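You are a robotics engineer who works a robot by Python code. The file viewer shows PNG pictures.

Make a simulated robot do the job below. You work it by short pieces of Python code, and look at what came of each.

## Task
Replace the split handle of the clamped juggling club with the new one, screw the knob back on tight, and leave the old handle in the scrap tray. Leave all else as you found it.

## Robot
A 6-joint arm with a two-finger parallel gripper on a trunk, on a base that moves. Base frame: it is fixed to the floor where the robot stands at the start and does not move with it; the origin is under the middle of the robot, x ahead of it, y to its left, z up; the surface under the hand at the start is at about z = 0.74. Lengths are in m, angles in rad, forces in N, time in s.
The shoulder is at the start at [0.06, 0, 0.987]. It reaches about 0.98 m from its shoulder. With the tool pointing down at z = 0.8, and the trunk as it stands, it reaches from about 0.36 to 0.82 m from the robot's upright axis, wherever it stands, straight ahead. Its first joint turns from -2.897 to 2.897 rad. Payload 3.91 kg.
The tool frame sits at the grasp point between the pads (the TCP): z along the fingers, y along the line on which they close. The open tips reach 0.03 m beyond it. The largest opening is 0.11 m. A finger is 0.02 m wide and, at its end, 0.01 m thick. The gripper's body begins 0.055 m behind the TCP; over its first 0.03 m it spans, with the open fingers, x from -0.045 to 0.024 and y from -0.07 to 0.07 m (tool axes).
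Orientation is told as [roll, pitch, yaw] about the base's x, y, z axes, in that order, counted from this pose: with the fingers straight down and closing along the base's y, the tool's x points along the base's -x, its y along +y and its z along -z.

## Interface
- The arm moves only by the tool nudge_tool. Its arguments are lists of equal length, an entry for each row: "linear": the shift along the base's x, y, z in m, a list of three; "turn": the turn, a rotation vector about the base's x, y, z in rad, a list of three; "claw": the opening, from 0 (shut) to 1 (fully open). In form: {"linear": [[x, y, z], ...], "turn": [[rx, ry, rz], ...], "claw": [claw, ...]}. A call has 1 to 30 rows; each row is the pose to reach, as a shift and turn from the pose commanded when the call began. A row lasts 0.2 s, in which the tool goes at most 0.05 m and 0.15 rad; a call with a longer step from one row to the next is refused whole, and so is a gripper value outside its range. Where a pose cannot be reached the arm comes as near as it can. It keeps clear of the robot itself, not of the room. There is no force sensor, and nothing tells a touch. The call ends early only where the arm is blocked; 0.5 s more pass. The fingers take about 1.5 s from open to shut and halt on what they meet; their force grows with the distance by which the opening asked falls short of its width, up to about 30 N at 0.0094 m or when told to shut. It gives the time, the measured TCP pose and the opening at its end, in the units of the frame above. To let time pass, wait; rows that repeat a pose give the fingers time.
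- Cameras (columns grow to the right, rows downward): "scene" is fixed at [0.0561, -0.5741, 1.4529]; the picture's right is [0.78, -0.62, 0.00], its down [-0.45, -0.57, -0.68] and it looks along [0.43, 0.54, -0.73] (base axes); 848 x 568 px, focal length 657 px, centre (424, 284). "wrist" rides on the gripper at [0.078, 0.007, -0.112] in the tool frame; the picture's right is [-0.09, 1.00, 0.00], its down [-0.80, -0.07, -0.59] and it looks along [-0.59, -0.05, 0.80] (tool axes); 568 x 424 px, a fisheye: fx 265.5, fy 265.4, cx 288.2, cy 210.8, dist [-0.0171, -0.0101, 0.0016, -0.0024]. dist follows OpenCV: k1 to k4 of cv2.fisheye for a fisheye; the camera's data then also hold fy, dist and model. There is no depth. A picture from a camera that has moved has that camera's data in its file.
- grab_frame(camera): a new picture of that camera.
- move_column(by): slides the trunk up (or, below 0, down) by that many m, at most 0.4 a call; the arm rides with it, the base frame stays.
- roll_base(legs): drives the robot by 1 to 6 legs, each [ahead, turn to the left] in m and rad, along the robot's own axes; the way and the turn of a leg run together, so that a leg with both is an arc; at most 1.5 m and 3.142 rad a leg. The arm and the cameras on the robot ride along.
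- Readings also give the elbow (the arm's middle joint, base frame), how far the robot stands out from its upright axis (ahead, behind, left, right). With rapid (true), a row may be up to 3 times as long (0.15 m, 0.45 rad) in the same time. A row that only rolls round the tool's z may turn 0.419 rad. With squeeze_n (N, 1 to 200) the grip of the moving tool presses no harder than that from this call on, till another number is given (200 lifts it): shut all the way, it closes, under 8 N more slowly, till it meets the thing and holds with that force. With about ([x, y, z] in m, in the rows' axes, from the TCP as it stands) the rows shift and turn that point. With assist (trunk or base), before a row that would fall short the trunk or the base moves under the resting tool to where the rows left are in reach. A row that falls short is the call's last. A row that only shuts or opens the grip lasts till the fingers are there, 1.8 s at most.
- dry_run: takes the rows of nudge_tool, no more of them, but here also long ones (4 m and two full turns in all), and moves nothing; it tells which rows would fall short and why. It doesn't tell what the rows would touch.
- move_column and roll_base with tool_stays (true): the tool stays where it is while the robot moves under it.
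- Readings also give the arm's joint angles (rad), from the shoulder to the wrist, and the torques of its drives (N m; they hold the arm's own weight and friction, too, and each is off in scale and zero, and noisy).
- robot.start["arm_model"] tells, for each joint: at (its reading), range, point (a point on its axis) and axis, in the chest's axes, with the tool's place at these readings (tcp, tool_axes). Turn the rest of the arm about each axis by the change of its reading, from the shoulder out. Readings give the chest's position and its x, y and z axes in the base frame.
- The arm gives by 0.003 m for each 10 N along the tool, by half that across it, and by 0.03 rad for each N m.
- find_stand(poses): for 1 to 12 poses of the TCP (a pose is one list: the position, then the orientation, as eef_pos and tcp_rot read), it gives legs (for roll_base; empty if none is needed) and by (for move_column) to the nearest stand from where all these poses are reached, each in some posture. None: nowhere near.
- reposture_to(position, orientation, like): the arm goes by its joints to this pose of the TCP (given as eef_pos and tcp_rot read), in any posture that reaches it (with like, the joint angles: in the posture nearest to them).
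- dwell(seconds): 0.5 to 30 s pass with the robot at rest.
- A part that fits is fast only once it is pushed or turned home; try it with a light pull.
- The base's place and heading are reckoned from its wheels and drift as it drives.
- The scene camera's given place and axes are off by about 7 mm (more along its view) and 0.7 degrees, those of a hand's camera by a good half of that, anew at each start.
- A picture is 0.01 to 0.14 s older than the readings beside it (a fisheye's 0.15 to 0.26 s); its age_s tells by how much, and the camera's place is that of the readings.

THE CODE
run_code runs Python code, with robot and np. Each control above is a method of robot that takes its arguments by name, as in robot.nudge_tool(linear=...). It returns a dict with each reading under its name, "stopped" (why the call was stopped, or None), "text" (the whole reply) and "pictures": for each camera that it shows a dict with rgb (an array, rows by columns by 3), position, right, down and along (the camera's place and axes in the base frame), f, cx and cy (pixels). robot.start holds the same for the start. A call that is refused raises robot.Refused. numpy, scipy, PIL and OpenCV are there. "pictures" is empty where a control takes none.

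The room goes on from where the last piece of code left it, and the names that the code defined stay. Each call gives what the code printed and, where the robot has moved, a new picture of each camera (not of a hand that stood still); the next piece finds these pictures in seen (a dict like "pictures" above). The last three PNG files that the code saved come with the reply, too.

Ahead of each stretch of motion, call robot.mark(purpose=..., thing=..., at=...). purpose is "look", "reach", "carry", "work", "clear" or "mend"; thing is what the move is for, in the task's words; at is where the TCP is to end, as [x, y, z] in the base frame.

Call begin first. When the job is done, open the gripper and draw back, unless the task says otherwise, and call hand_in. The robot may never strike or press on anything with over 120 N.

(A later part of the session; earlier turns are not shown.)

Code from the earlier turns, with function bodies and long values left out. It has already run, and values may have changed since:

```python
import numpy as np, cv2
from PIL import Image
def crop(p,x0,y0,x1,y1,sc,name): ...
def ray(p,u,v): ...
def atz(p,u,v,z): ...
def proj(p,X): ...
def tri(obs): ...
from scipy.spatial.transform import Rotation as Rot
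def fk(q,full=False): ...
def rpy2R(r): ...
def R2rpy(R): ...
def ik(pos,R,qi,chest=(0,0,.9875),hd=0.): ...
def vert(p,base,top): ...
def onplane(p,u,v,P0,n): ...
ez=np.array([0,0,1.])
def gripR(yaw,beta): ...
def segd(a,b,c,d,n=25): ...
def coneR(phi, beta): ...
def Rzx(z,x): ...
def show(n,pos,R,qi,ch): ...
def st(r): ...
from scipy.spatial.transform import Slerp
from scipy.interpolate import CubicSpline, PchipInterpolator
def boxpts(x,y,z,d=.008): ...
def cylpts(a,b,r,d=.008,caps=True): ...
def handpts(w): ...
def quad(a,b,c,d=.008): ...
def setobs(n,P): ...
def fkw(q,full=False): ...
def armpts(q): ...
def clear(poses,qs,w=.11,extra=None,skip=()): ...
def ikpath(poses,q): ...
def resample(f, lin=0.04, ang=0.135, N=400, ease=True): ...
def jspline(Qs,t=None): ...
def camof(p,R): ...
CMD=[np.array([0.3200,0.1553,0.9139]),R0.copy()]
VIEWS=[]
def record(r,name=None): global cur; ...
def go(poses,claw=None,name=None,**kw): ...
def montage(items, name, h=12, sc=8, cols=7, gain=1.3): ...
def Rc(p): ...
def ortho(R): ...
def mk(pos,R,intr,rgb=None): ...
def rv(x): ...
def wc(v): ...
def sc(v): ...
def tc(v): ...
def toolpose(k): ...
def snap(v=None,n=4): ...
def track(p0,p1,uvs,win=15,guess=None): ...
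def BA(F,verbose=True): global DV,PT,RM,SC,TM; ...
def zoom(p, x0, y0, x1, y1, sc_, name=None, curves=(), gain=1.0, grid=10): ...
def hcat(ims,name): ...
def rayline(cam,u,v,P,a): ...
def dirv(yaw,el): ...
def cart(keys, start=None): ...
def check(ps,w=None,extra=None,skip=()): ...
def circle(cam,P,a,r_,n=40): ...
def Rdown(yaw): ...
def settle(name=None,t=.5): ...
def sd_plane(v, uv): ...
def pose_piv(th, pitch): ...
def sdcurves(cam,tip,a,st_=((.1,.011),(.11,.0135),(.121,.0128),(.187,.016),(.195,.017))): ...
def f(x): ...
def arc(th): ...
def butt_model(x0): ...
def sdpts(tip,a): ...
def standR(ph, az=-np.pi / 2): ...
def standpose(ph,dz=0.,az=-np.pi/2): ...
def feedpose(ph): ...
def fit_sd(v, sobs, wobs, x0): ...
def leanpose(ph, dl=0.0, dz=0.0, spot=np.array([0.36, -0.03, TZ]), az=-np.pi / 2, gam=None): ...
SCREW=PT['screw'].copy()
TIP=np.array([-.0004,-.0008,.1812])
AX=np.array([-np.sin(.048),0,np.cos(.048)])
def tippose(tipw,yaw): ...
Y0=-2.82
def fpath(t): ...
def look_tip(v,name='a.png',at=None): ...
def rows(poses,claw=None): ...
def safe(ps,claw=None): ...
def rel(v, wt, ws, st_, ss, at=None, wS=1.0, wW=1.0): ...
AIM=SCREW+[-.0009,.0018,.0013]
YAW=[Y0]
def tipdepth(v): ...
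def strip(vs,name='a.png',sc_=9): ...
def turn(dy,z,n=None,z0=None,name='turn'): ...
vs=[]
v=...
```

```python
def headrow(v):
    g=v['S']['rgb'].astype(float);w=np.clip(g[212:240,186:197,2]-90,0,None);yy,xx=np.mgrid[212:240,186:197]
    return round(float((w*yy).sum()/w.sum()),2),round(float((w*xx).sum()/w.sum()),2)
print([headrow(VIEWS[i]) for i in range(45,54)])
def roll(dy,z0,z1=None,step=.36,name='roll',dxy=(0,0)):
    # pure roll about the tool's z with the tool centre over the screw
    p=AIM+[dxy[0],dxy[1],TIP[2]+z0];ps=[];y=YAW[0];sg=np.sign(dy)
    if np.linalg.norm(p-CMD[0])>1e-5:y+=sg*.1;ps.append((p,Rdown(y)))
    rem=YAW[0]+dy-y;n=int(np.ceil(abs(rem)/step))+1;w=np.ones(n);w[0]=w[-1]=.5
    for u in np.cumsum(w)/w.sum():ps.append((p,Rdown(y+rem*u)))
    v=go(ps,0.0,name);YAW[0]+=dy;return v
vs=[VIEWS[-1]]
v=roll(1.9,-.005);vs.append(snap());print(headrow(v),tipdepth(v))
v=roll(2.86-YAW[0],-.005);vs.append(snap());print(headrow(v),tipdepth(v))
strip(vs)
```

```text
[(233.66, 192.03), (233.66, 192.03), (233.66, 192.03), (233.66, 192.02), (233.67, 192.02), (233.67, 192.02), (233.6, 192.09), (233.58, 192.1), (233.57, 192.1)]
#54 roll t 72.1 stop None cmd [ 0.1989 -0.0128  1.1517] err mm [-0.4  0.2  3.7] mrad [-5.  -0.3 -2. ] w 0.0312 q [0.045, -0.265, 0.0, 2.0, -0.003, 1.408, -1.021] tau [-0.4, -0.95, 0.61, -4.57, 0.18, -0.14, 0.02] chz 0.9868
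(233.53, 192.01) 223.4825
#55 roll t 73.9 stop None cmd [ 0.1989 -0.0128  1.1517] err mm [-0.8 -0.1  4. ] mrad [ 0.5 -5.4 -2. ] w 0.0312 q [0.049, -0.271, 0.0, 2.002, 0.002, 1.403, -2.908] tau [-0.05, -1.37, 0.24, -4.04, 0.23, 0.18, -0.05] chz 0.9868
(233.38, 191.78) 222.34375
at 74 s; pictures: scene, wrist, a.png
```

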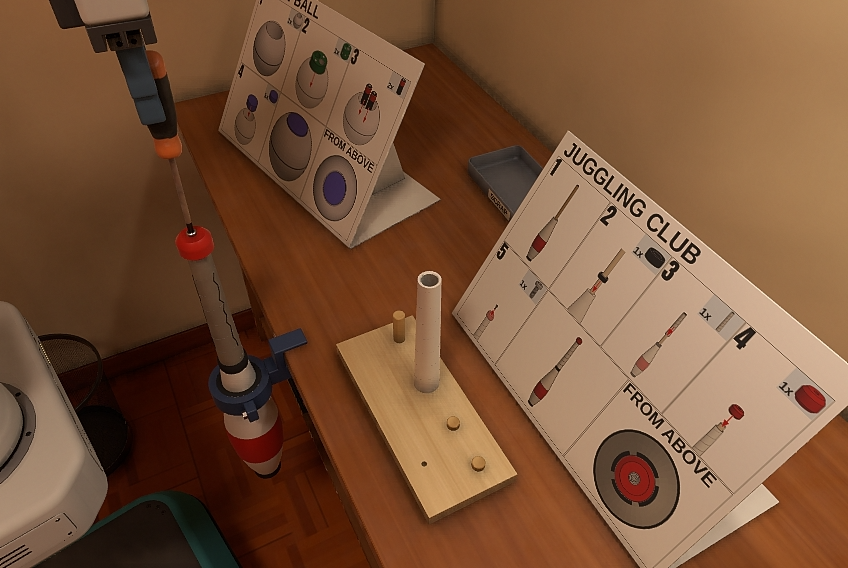

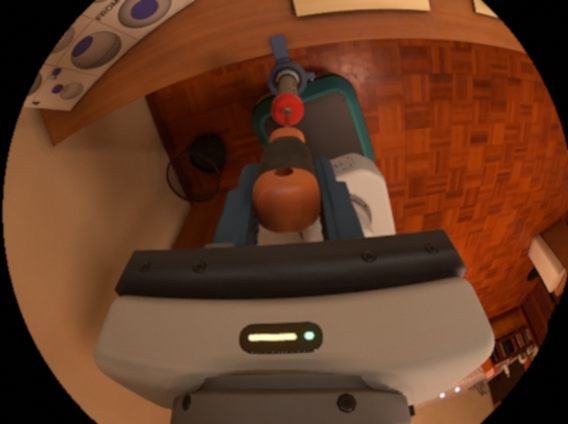

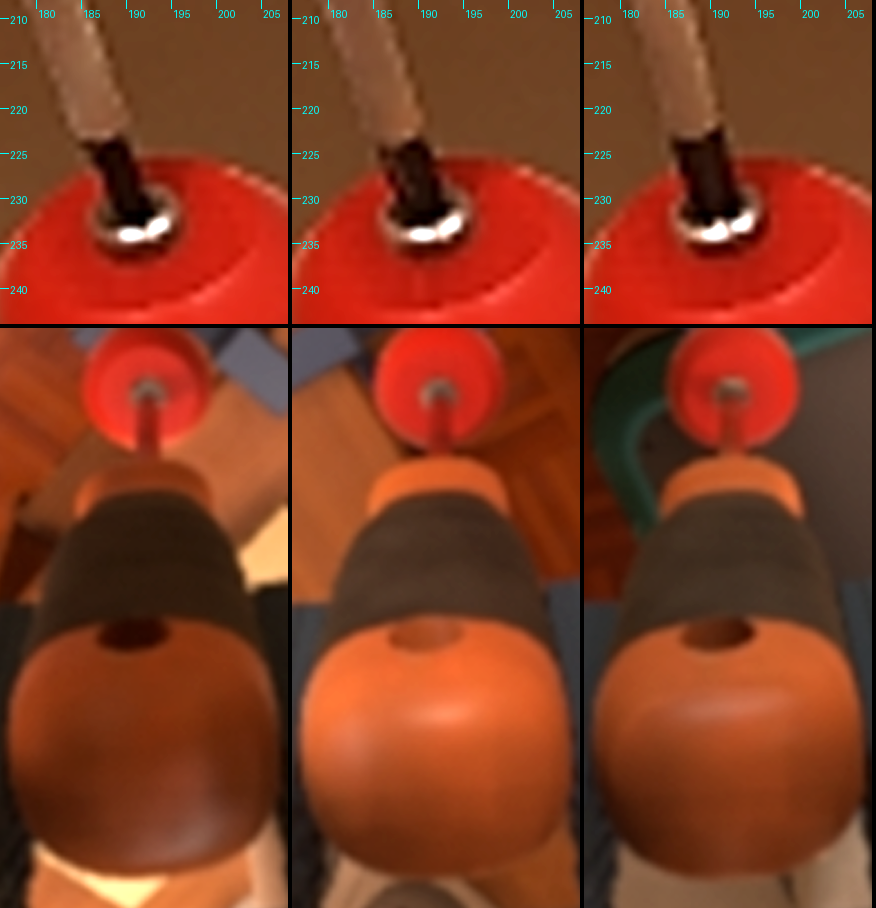

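```python
def sweep(y0,y1,step=.41):
    n=int(np.ceil(abs(y1-y0)/step+.8));w=np.ones(n);w[0]=w[-1]=.6;return y0+(y1-y0)*np.cumsum(w)/w.sum()
def P_(z,y): return (AIM+[0,0,TIP[2]+z],Rdown(y))
def stroke(yend,yback,zup,zdn,name='stroke'):
    ps=[P_((zup+CMD[0][2]-AIM[2]-TIP[2])/2,YAW[0]),P_(zup,YAW[0])]+[P_(zup,y) for y in sweep(YAW[0],yback)]+[P_((zup+zdn)/2,yback),P_(zdn,yback)]+[P_(zdn,y) for y in sweep(yback,yend)]
    v=go(ps,0.0,name);YAW[0]=yend;return v
def headrow(v):
    g=v['S']['rgb'].astype(float);w=np.clip(g[205:240,184:197,2]-150,0,None);yy,xx=np.mgrid[205:240,184:197]
    return round(float((w*yy).sum()/w.sum()),2),round(float((w*xx).sum()/w.sum()),2)
print([headrow(VIEWS[i]) for i in (45,50,53,54,55)])
vs=[VIEWS[-1]];rise=.0005
for i in range(2):
    v=stroke(2.86,2.86-4.76,rise+.0025,rise-.0045);vs.append(snap());rise+=.0005;print(headrow(v),tipdepth(v))
strip(vs)
```

```text
[(233.66, 191.89), (233.67, 191.9), (233.56, 191.95), (233.58, 191.87), (233.45, 191.78)]
#56 stroke t 80.2 stop None cmd [ 0.1989 -0.0128  1.1527] err mm [-1.7 -0.8  3. ] mrad [ 1.2 -6.6 -3. ] w 0.0312 q [0.047, -0.269, 0.0, 2.0, 0.0, 1.407, -2.904] tau [0.37, -1.39, -0.03, -5.15, 0.08, 0.02, -0.01] chz 0.9868
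(232.94, 191.88) 222.2622950819672
#57 stroke t 86.7 stop None cmd [ 0.1989 -0.0128  1.1532] err mm [ 0.7 -0.8  3. ] mrad [ 1.5 -5.6 -3. ] w 0.0312 q [0.049, -0.267, 0.0, 1.997, 0.0, 1.41, -2.904] tau [0.27, -1.0, 0.3, -4.69, 0.12, 0.04, -0.03] chz 0.9868
(232.84, 191.44) 221.50384615384615
at 87 s; pictures: scene, wrist, a.png
```

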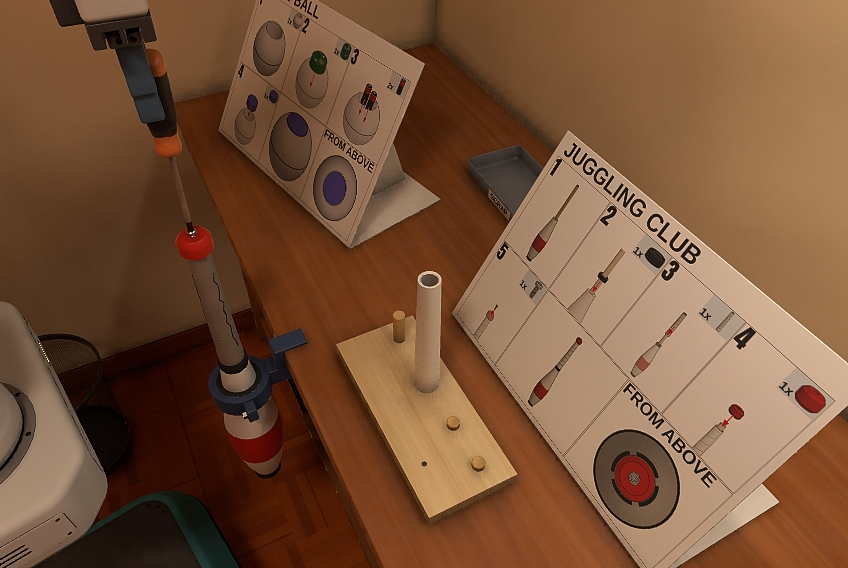

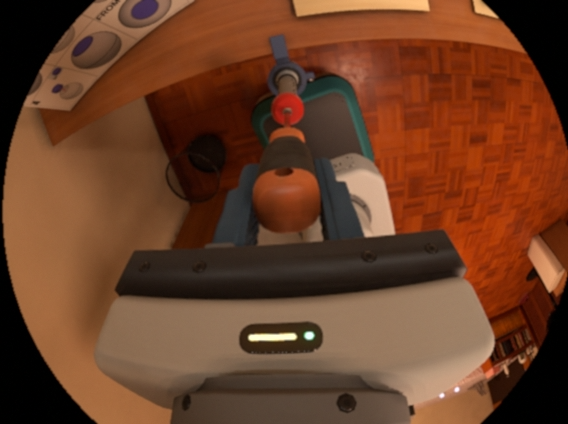

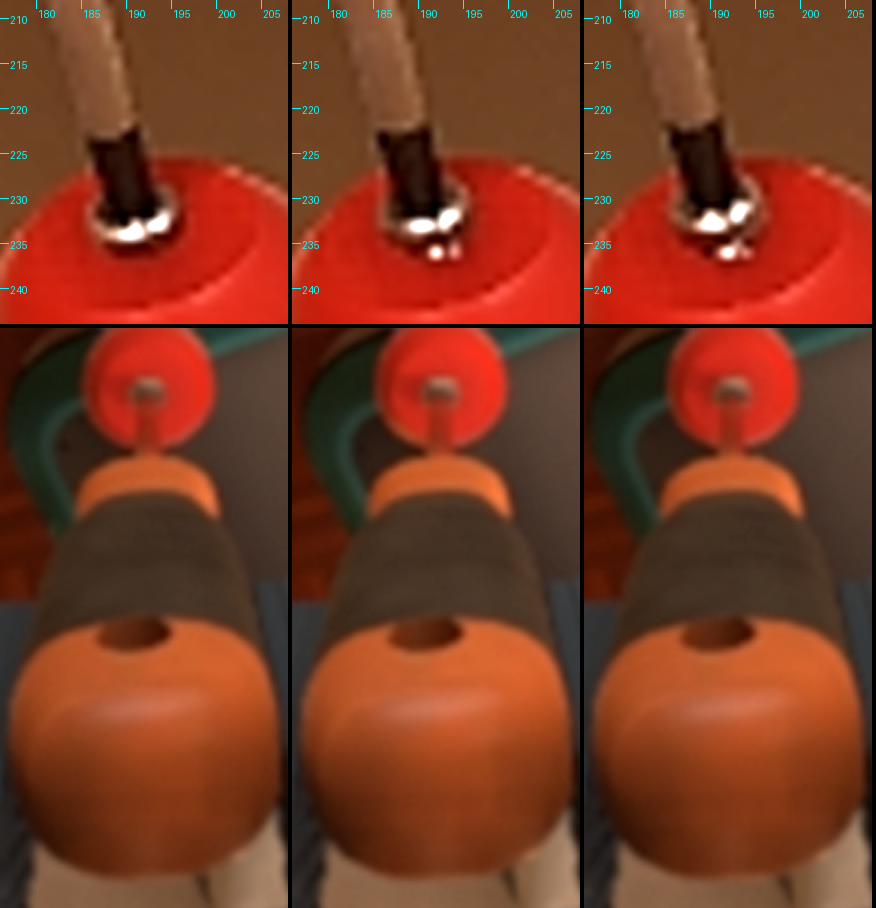

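```python
from scipy import ndimage as ndi
def headrow(v):
    g=v['S']['rgb'].astype(float)[200:242,182:200,2];w=np.clip(g-120,0,None);lab,n=ndi.label(w>0);out=[]
    for i in range(1,n+1):
        m=(lab==i)*w
        if m.sum()>150:yy,xx=np.mgrid[200:242,182:200];out.append((round(float((m*yy).sum()/m.sum()),2),round(float((m*xx).sum()/m.sum()),2),int(m.sum())))
    return out
for i in (45,55,56,57):print(i,headrow(VIEWS[i]))
vs=[VIEWS[-1]]
for i in range(2):
    v=stroke(2.86,2.86-4.76,rise+.0025,rise-.0043);vs.append(snap());rise+=.0006;print(headrow(v),tipdepth(v))
strip(vs,sc_=12)
```

```text
45 [(233.66, 191.98, 568)]
55 [(232.84, 193.51, 274), (233.8, 190.51, 365)]
56 [(232.63, 191.92, 575)]
57 [(231.55, 193.15, 247), (232.76, 190.17, 365)]
#58 stroke t 93.0 stop None cmd [ 0.1989 -0.0128  1.1539] err mm [ 0.1 -0.9  3.9] mrad [-0.7 -6.  -5. ] w 0.0312 q [0.047, -0.271, 0.0, 1.997, 0.0, 1.41, -2.902] tau [-0.05, -2.06, -0.03, -4.0, -0.06, -0.15, -0.11] chz 0.9868
[(231.7, 191.05, 501), (235.71, 191.51, 264)] 221.25531914893617
#59 stroke t 99.5 stop None cmd [ 0.1989 -0.0128  1.1545] err mm [-0.6 -0.7  3.7] mrad [ 2.2 -6.9 -3. ] w 0.0312 q [0.051, -0.271, 0.0, 1.995, 0.002, 1.412, -2.908] tau [0.06, -0.71, 0.01, -4.41, 0.13, 0.01, 0.02] chz 0.9868
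[(230.73, 192.74, 285), (231.72, 189.76, 414), (235.61, 191.39, 349)] 220.58620689655172
at 99 s; pictures: scene, wrist, a.png
```

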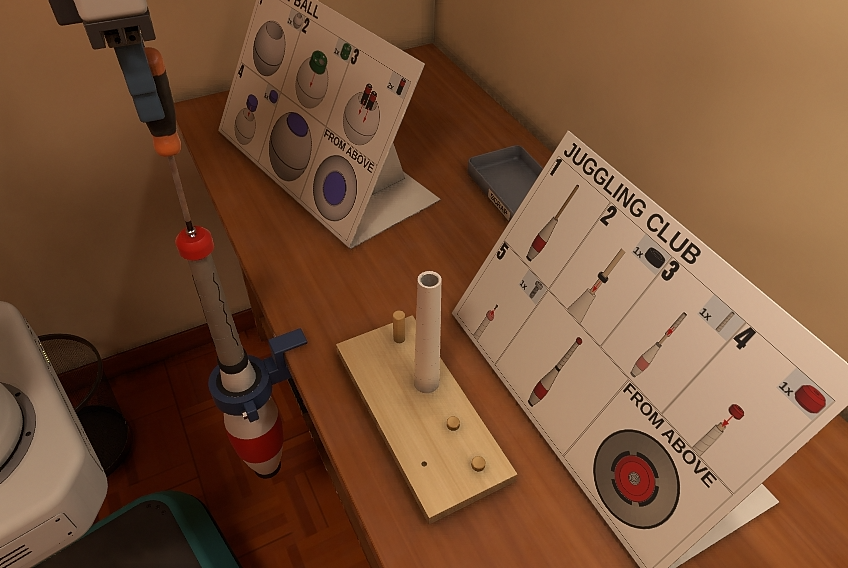

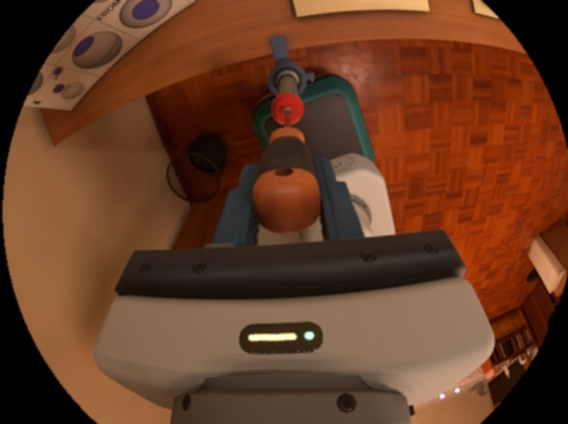

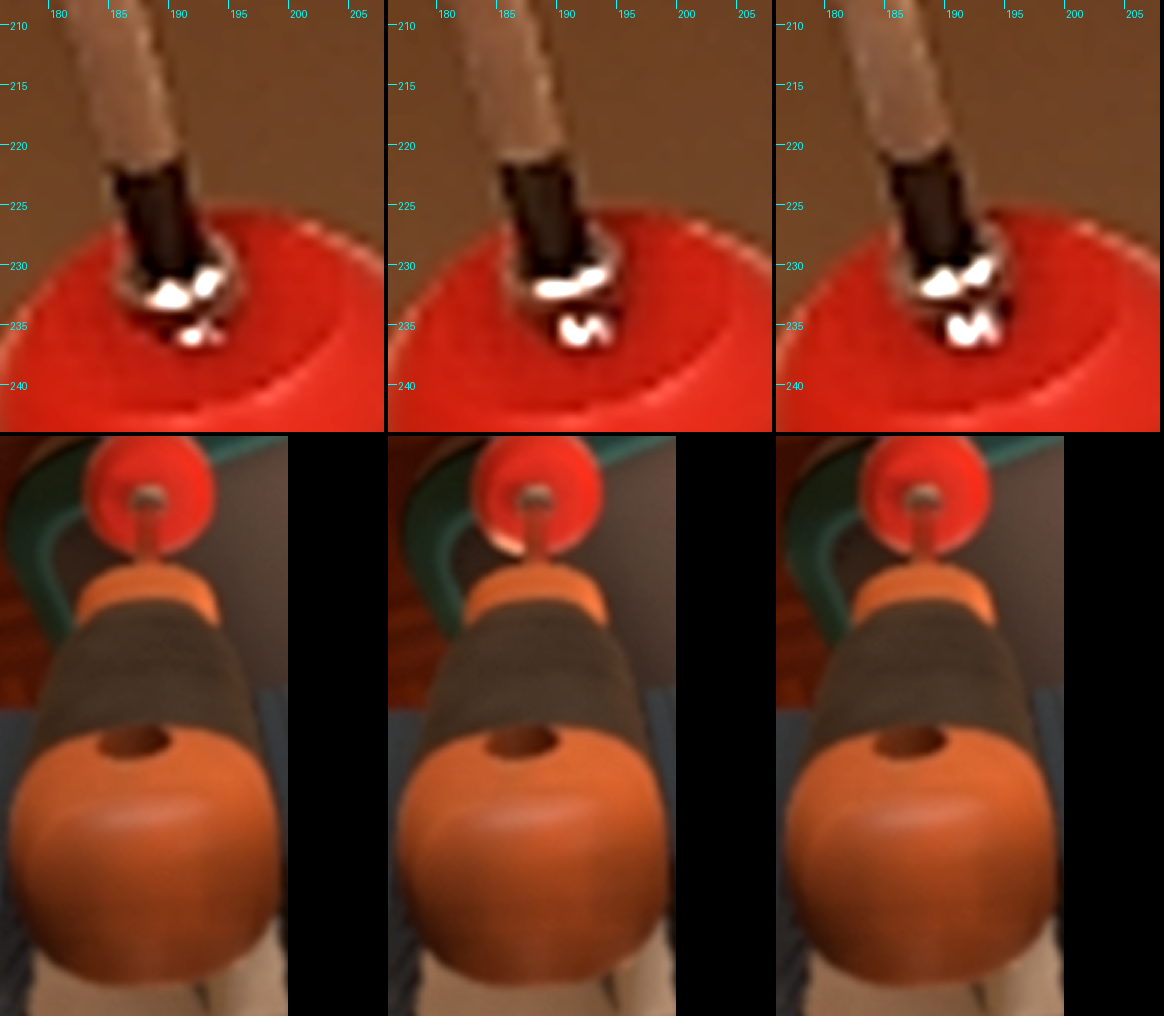

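```python
def hr(v):
    g=v['S']['rgb'].astype(float)[205:240,182:200,2];w=np.clip(g-120,0,None);yy,xx=np.mgrid[205:240,182:200]
    prof=w.sum(1);top=np.argmax(prof>120);m=w*(yy<=205+top+3)
    return float((m*yy).sum()/m.sum())
print([round(hr(VIEWS[i]),2) for i in (45,55,56,57,58,59)])
vs=[VIEWS[-1]];last=hr(VIEWS[-1]);NST=5
for i in range(3):
    rise=(233.66-last)/.75*1e-3;print('rise mm',rise*1e3)
    v=stroke(2.86,2.86-4.76,rise+.0025,rise-.004);vs.append(snap());NST+=1;h=hr(v);print(round(h,2),round(last-h,2),headrow(v),tipdepth(v))
    d_=last-h;last=h
    if d_<.15 or d_>1.0:break
strip(vs,sc_=11)
```

```text
[233.66, 233.39, 232.63, 232.27, 231.7, 231.32]
rise mm 3.1232045779685227
#60 stroke t 105.8 stop None cmd [ 0.1989 -0.0128  1.1559] err mm [-1.2 -1.1  3.9] mrad [ 0.1 -3.2 -2. ] w 0.0312 q [0.049, -0.271, 0.0, 1.993, 0.002, 1.415, -2.908] tau [-0.6, -1.87, -0.4, -4.98, 0.07, 0.0, 0.1] chz 0.9868
230.6 0.71 [(230.6, 190.98, 569), (235.27, 191.34, 399), (234.51, 193.0, 168)] 219.71271929824562
rise mm 4.076250732278861
#61 stroke t 112.3 stop None cmd [ 0.1989 -0.0128  1.1568] err mm [1.3 0.6 3.4] mrad [-3.2 -0.1 -1. ] w 0.0312 q [0.045, -0.265, 0.0, 1.986, -0.003, 1.422, -2.904] tau [-0.72, -1.99, -0.55, -6.33, 0.19, -0.09, 0.08] chz 0.9868
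230.62 -0.02 [(230.0, 192.31, 197), (231.0, 189.23, 328), (235.11, 191.7, 537)] 219.67796610169492
at 112 s; pictures: scene, wrist, a.png
```

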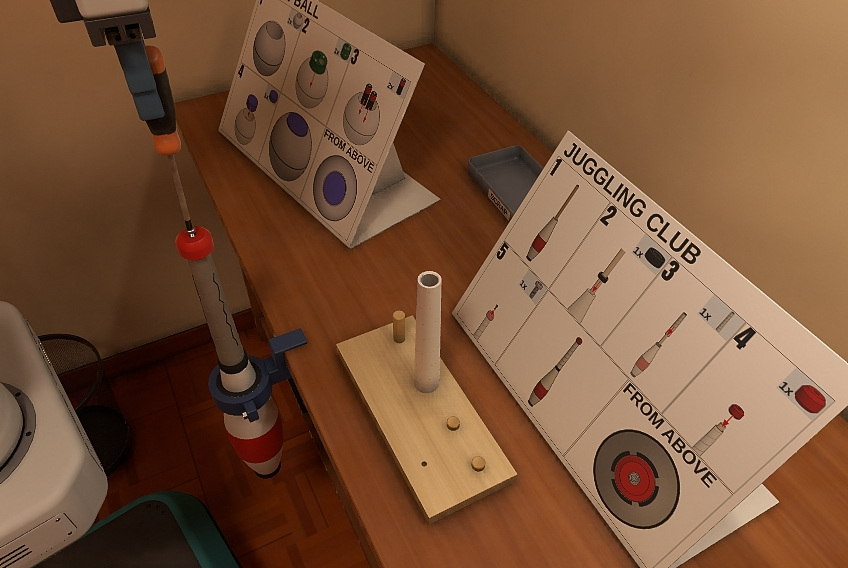

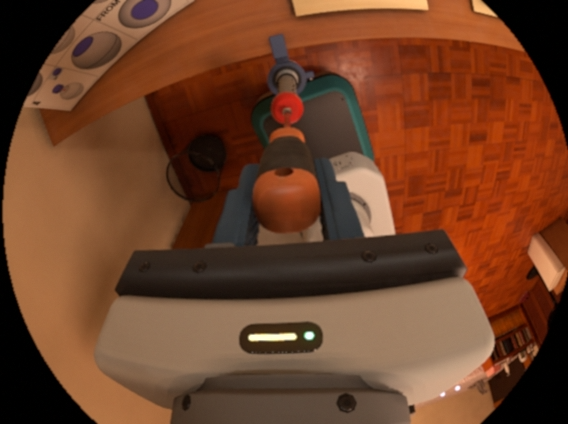

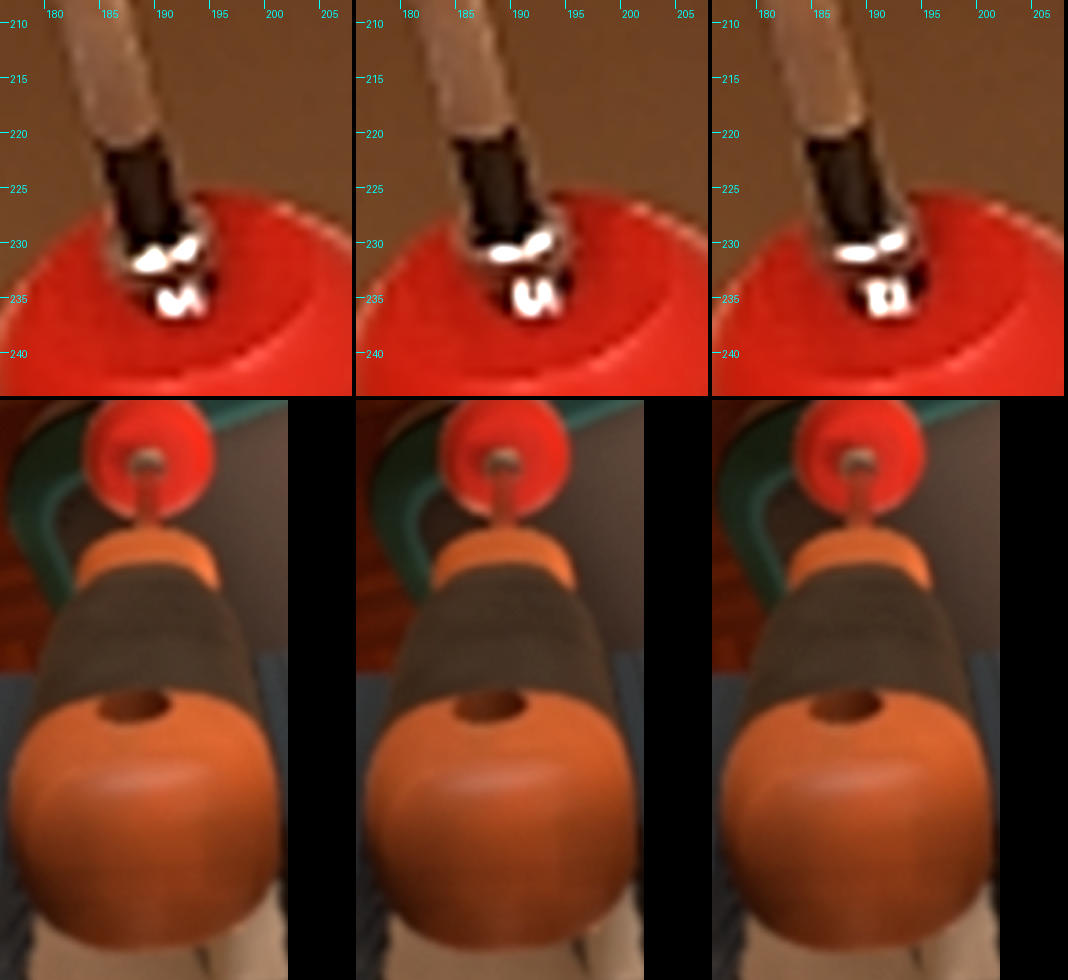

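```python
v=go([P_(.003,YAW[0]),P_(.006,YAW[0]),P_(.008,YAW[0])],0.0,'lift tip');v=settle();print(headrow(v))
strip([VIEWS[61],v],sc_=16)
```

```text
#62 lift tip t 113.1 stop None cmd [ 0.1989 -0.0128  1.1647] err mm [ 0.9 -0.6 -0.4] mrad [ 1.  -0.3  2. ] w 0.0312 q [0.047, -0.267, 0.0, 1.974, 0.0, 1.435, -2.909] tau [-0.11, -3.9, -0.03, -8.27, 0.0, 0.17, -0.05] chz 0.9867
#63 None t 113.6 stop None cmd [ 0.1989 -0.0128  1.1647] err mm [ 0.8 -0.6 -0.4] mrad [ 1.  -0.3  2. ] w 0.0312 q [0.047, -0.267, 0.0, 1.974, 0.0, 1.435, -2.909] tau [0.15, -3.93, 0.42, -8.12, 0.02, 0.07, 0.0] chz 0.9868
[(229.65, 192.17, 239), (230.98, 189.16, 345), (235.07, 191.56, 604)]
at 114 s; pictures: scene, wrist, a.png
```

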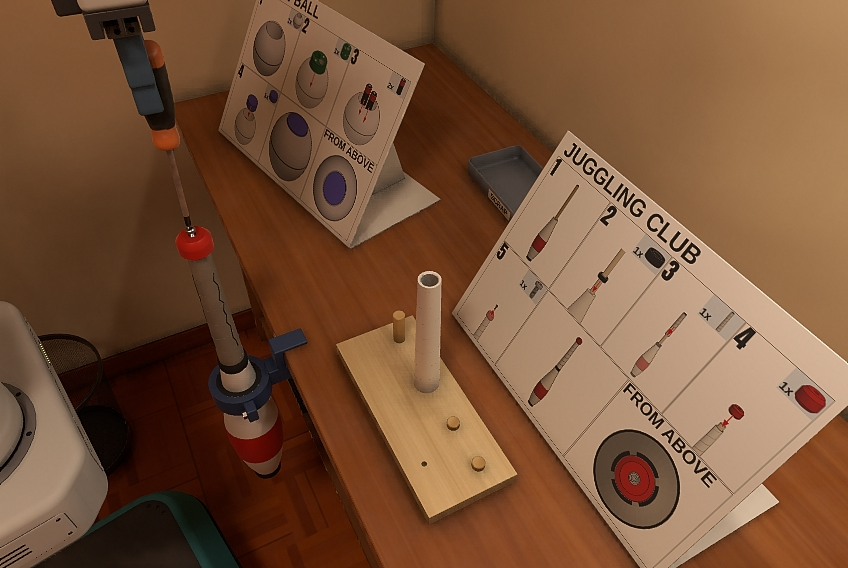

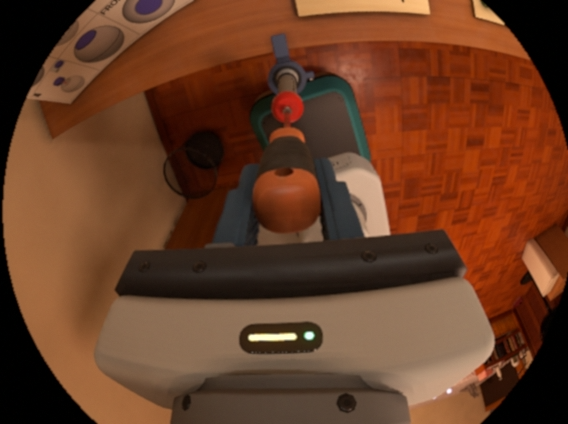

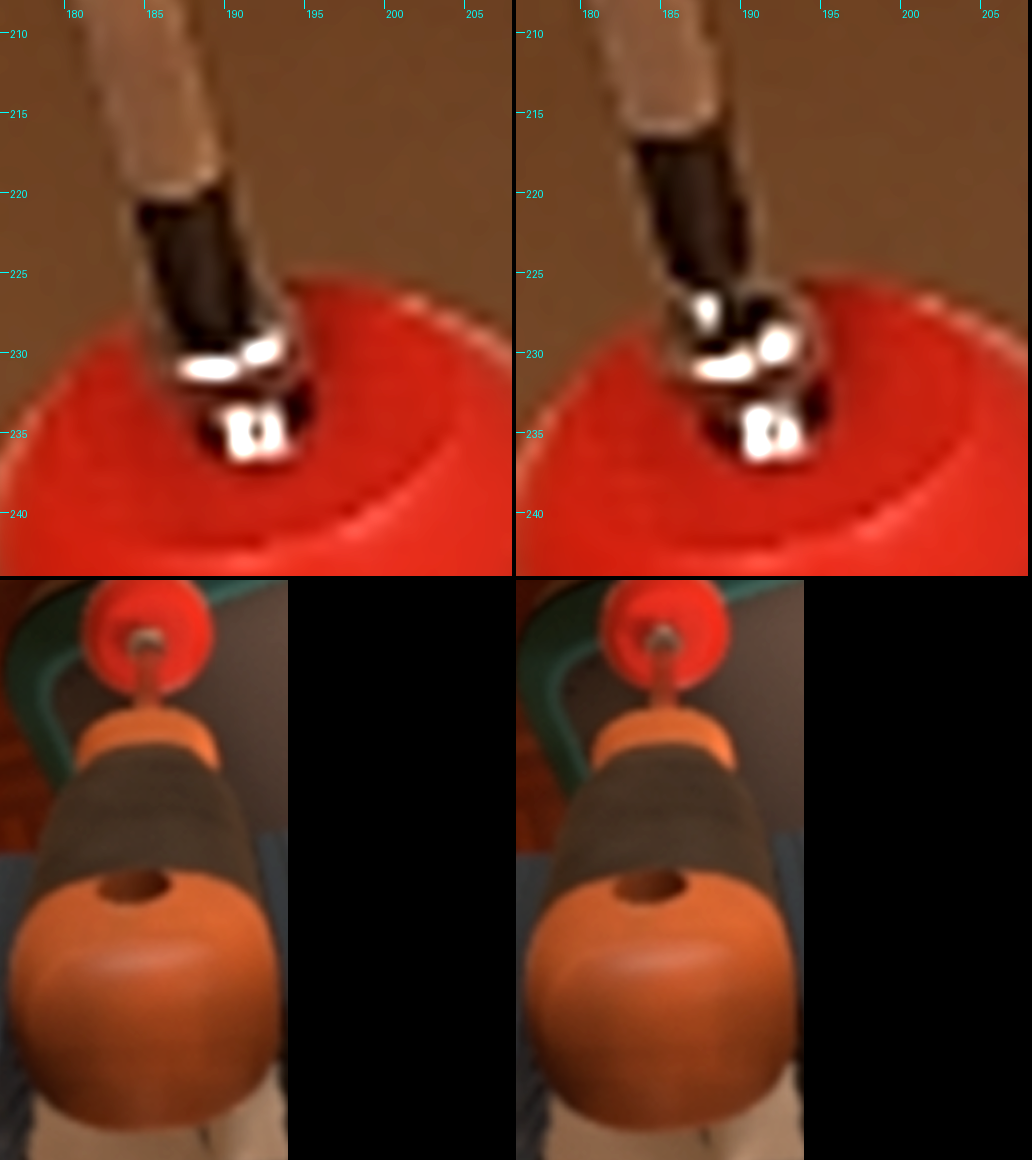

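```python
vs=[VIEWS[61]];rise=.0042
for i in range(2):
    v=stroke(2.86,2.86-4.76,max(rise+.0025,.007),rise-.004);vs.append(snap());NST+=1;h=hr(v);print(round(h,2),headrow(v),tipdepth(v));rise=(233.66-h)/.75*1e-3
strip(vs,sc_=13)
```

```text
#64 stroke t 120.1 stop None cmd [ 0.1989 -0.0128  1.1569] err mm [-1.1 -0.3  4.6] mrad [ 0.8 -4.4 -3. ] w 0.0312 q [0.049, -0.271, 0.0, 1.991, 0.0, 1.415, -2.906] tau [0.52, -1.98, 0.04, -5.13, 0.13, -0.13, -0.02] chz 0.9868
230.48 [(230.48, 191.06, 556), (235.27, 191.41, 330)] 219.50675675675674
#65 stroke t 126.5 stop None cmd [ 0.1989 -0.0128  1.157 ] err mm [-0.7 -0.3  4.5] mrad [-0.6 -1.9 -4. ] w 0.0312 q [0.049, -0.269, 0.0, 1.99, 0.0, 1.417, -2.904] tau [0.19, -1.86, 0.41, -4.85, 0.13, 0.07, 0.02] chz 0.9868
230.55 [(229.98, 192.38, 226), (231.0, 189.4, 290), (235.1, 191.82, 683)] 219.6640625
at 126 s; pictures: scene, wrist, a.png
```

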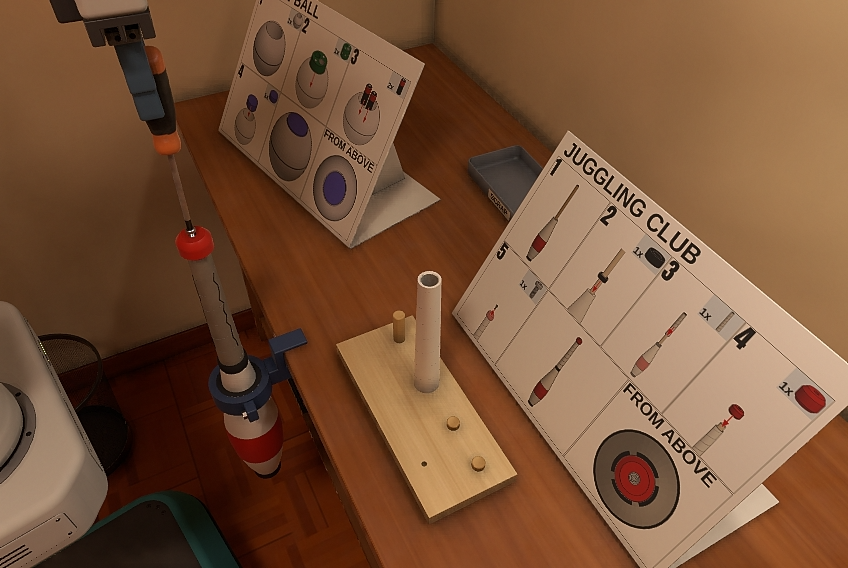

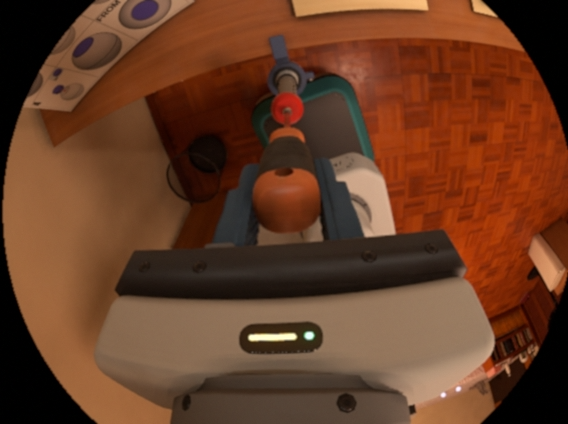

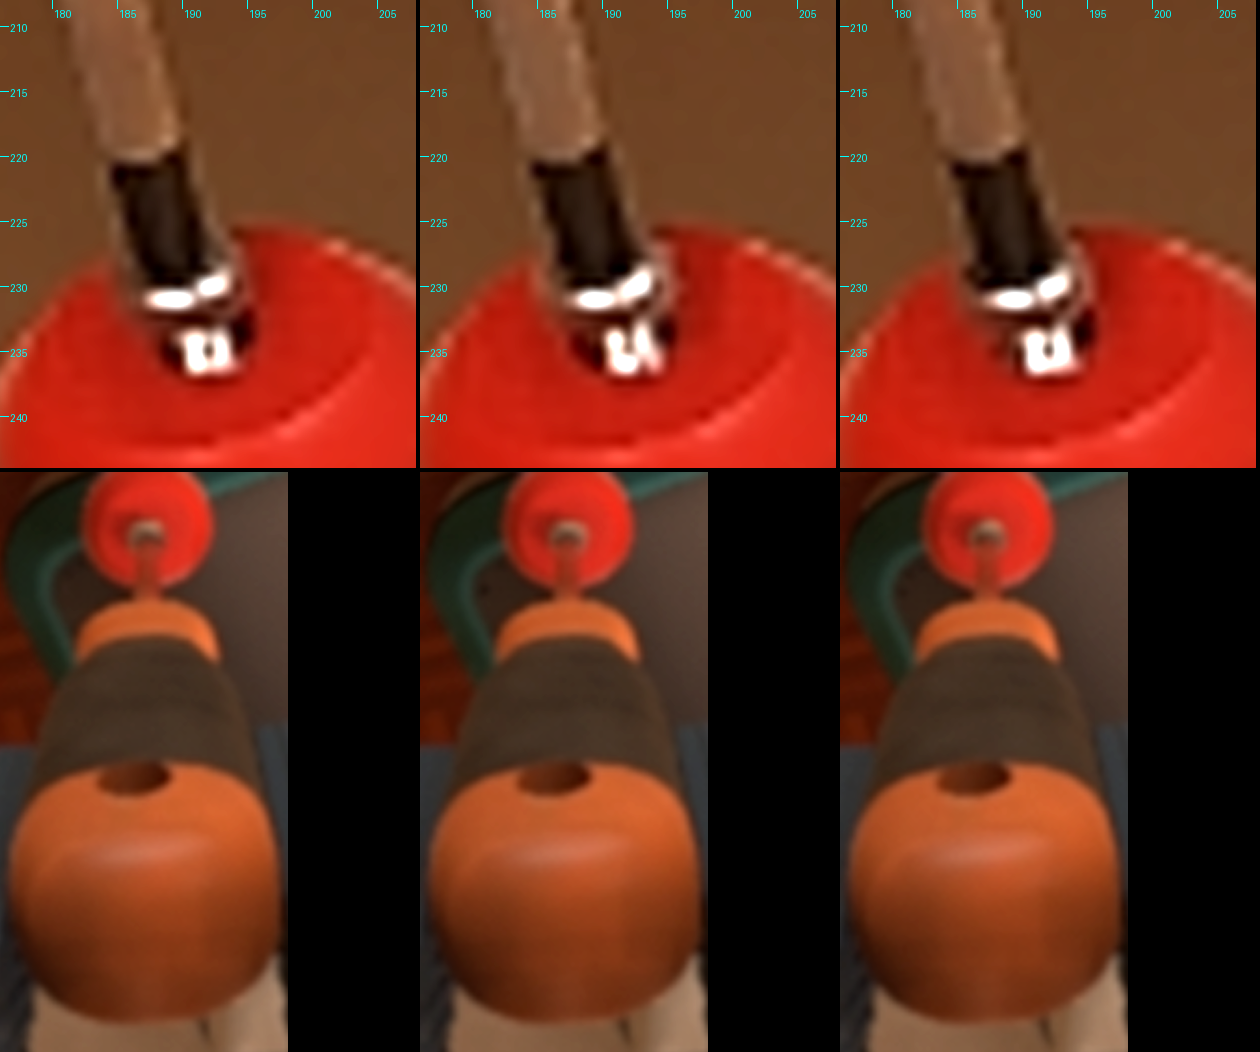

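```python
def hvec(az): return np.array([np.cos(az),np.sin(az),0.])
AZ=np.radians(-15);RING=np.array([.0074,0,.013]);TL=np.array([.648,-.038,.741])
def Rtilt(t,az=AZ):
    # hand tilted by t toward az, camera on that side
    return standR(t,az)
print(Rot.from_matrix(Rtilt(0)@CMD[1].T).as_rotvec())
t0=np.radians(21);Rs=Rtilt(t0);a0=Rs@(TIP-RING);LS=np.linalg.norm(a0);g0=np.arccos(-a0[2]/LS);print(np.degrees(g0),LS)
def laypose(g,dz=0.):
    u=(g-g0)/(np.radians(85)-g0);R=Rtilt(t0*max(0,1-u/.6)**1.3);T=TL-hvec(AZ)*.008*u
    return T-LS*(np.sin(g)*hvec(AZ)-np.cos(g)*ez)+[0,0,dz]-R@RING,R
pS,RS_=laypose(g0,.006)
tp=PchipInterpolator([0,.12,.3,.7,1],[CMD[0]+CMD[1]@TIP+[0,0,.004],SCREW+[.004,.001,.03],[.29,-.018,1.0],[.54,-.032,.85],pS+RS_@TIP])
sl=Slerp([0,.3,1],Rot.from_matrix([CMD[1],Rtilt(0.02),RS_]))
def fpath(t):
    R=sl(t).as_matrix();return tp(t)-R@TIP,R
ps=[P_(.006,YAW[0])]+resample(fpath,ang=.12,lin=.035)[0:]
pl_=[laypose(g0,.001)]+[laypose(g,-.0005) for g in np.radians([g0*180/np.pi+1,23,29,37,46,55,64,72,78,82,84])]
print(np.array([p+R@TIP for p,R in ps[:5]]).round(3),pl_[-1][0])
Q=check(ps,.032,sdpts(TIP,AX));Q2,E=ikpath(pl_,Q[-1]);print(Q2.round(2),E.max(),clear(pl_,Q2,.032))
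```

```text
[0.     0.     0.0198]
18.346854172894684 0.1683826594397416
[[ 0.199 -0.012  0.982]
 [ 0.2   -0.013  0.997]
 [ 0.231 -0.015  1.003]
 [ 0.266 -0.017  1.002]
 [ 0.303 -0.019  0.998]] [0.4715 0.0093 0.7711]
rows 17 ikerr 0.0 qmin [ 0.01 -0.27  0.    1.44 -0.15  0.66 -2.92] qmax [ 0.05  0.69  0.    1.98 -0.    1.47 -2.78] maxstep [0.   0.08 0.   0.08 0.03 0.08 0.03]
{('hand', 'club'): (0.008, 0), ('hand', 'cardB'): (0.041, 16), ('hand', 'table'): (0.008, 16), ('hand', 'cardA'): (0.084, 16), ('hand', 'tray'): (0.036, 16), ('arm', 'cardB'): (0.092, 16)}
[[ 0.01  0.7   0.    1.44 -0.15  0.65 -2.78]
 [ 0.01  0.7   0.    1.45 -0.14  0.66 -2.79]
 [ 0.    0.69  0.    1.46 -0.12  0.69 -2.8 ]
 [ 0.    0.69  0.    1.47 -0.09  0.75 -2.82]
 [ 0.    0.69  0.    1.49 -0.06  0.8  -2.84]
 [ 0.    0.71  0.    1.51 -0.03  0.85 -2.86]
 [-0.    0.73  0.    1.54 -0.01  0.87 -2.88]
 [-0.01  0.74  0.    1.59 -0.    0.82 -2.87]
 [-0.01  0.75  0.    1.63 -0.    0.76 -2.87]
 [-0.01  0.77  0.    1.65 -0.    0.72 -2.87]
 [-0.01  0.79  0.    1.66 -0.    0.69 -2.87]
 [-0.01  0.8   0.    1.67 -0.    0.68 -2.87]] 1.2355912000212526e-08 {('hand', 'cardA'): (0.083, 0), ('hand', 'cardB'): (0.018, 11), ('arm', 'cardB'): (0.054, 11), ('hand', 'table'): (0.002, 11), ('hand', 'board'): (0.092, 11)}
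at 126 s; pictures: none, as the robot has not moved
```

```python
TL=np.array([.654,-.046,.741]);pS,RS_=laypose(g0,.006)
tp=PchipInterpolator([0,.12,.3,.7,1],[CMD[0]+CMD[1]@TIP+[0,0,.004],SCREW+[.004,.001,.03],[.29,-.02,1.0],[.54,-.04,.85],pS+RS_@TIP])
ps=[P_(.006,YAW[0]),P_(.013,YAW[0])]+resample(fpath,ang=.12,lin=.035)+[laypose(g0,.002)]
pl_=[laypose(g0,0)]+[laypose(g,-.0005) for g in np.radians([g0*180/np.pi+1,23,29,37,46,55,64,72,78,82,83.7])]
safe(ps,0.)
robot.mark(purpose='carry',thing='screwdriver',at=pl_[-1][0].tolist())
v=go(ps,0.0,'tip at table')
v=go(pl_[:6],0.0,'lay half',squeeze_n=7);v=settle()
hcat([zoom(v['W'],220,40,360,250,4.5,gain=1.2),zoom(v['S'],380,120,520,280,6,gain=1.5,curves=[[proj(SC,TL)]])],'a.png')
```

```text
every row is in reach
#66 tip at table t 130.8 stop None cmd [ 0.5916 -0.0293  0.9123] err mm [ 1.  -1.5  0.2] mrad [-2.2 -0.9 -0.5] w 0.0312 q [0.019, 0.707, 0.0, 1.419, -0.141, 0.661, -2.805] tau [-0.6, -18.03, -0.18, -7.37, -0.01, -0.26, 0.08] chz 0.9863
#67 lay half t 132.4 stop None cmd [ 0.5257 -0.0116  0.8698] err mm [-1.7 -0.6 -0. ] mrad [-2.1 -0.   2. ] w 0.0317 q [0.014, 0.717, 0.0, 1.489, -0.026, 0.857, -2.878] tau [-0.55, -17.26, 0.24, -6.75, 0.03, -0.01, 0.12] chz 0.9863
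#68 None t 132.9 stop None cmd [ 0.5257 -0.0116  0.8698] err mm [-1.2 -0.7  0.2] mrad [-1.5  1.9  2. ] w 0.0316 q [0.014, 0.719, 0.0, 1.485, -0.026, 0.862, -2.878] tau [-0.06, -17.41, 0.4, -6.61, 0.04, -0.13, -0.03] chz 0.9863
at 133 s; pictures: scene, wrist, a.png
```

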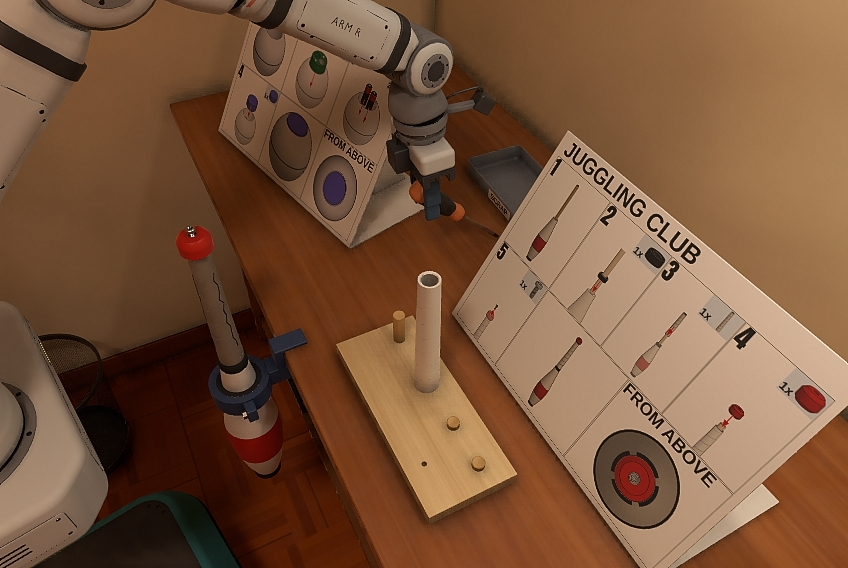

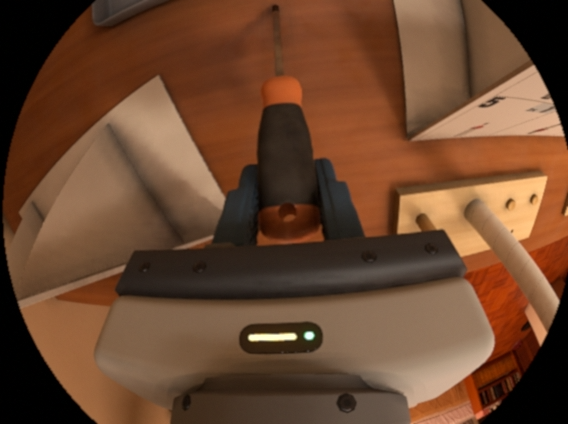

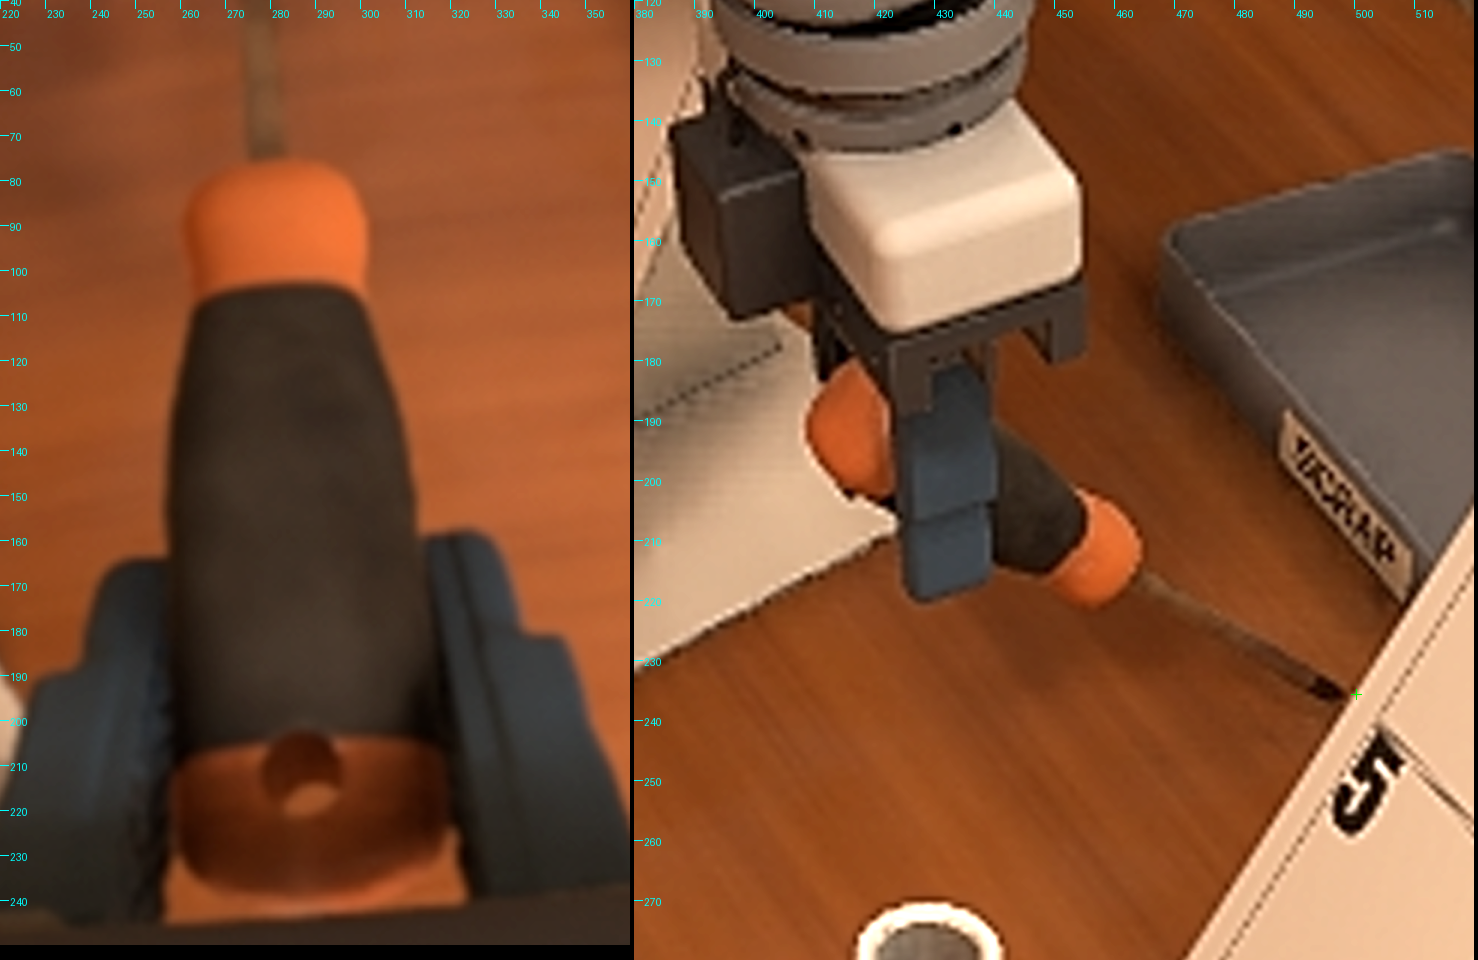

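```python
v=go(pl_[6:],0.0,'laid');snap(n=1)
robot.mark(purpose='clear',thing='screwdriver',at=(CMD[0]+[0,0,.06]).tolist())
v2=go([pl_[-1]],[.38],'release',squeeze_n=200);v2=settle()
hcat([zoom(x['W'],220,40,360,250,4.5,gain=1.2) for x in (v,v2)],'a.png');zoom(v2['S'],360,200,520,290,7,'b.png',gain=1.5)
```

```text
#69 laid t 134.5 stop None cmd [0.4776 0.0013 0.772 ] err mm [-0.9  1.2  0.6] mrad [-0.8 -2.9 -0.8] w 0.0316 q [0.0, 0.803, 0.0, 1.646, -0.002, 0.689, -2.878] tau [-0.25, -17.55, 0.4, -6.29, 0.03, 0.12, -0.04] chz 0.9863
#70 release t 135.0 stop None cmd [0.4776 0.0013 0.772 ] err mm [-0.7  1.2  0.6] mrad [-0.8 -2.9  1.2] w 0.0419 q [0.0, 0.803, 0.0, 1.644, 0.0, 0.693, -2.88] tau [0.33, -17.13, 0.08, -5.86, 0.03, 0.01, -0.01] chz 0.9863
#71 None t 135.5 stop None cmd [0.4776 0.0013 0.772 ] err mm [-0.7  1.1  0.6] mrad [-0.3 -1.   1.2] w 0.0419 q [0.0, 0.805, 0.0, 1.644, 0.0, 0.693, -2.88] tau [0.01, -17.11, 0.17, -5.7, 0.08, 0.05, 0.01] chz 0.9863
at 136 s; pictures: scene, wrist, a.png, b.png
```

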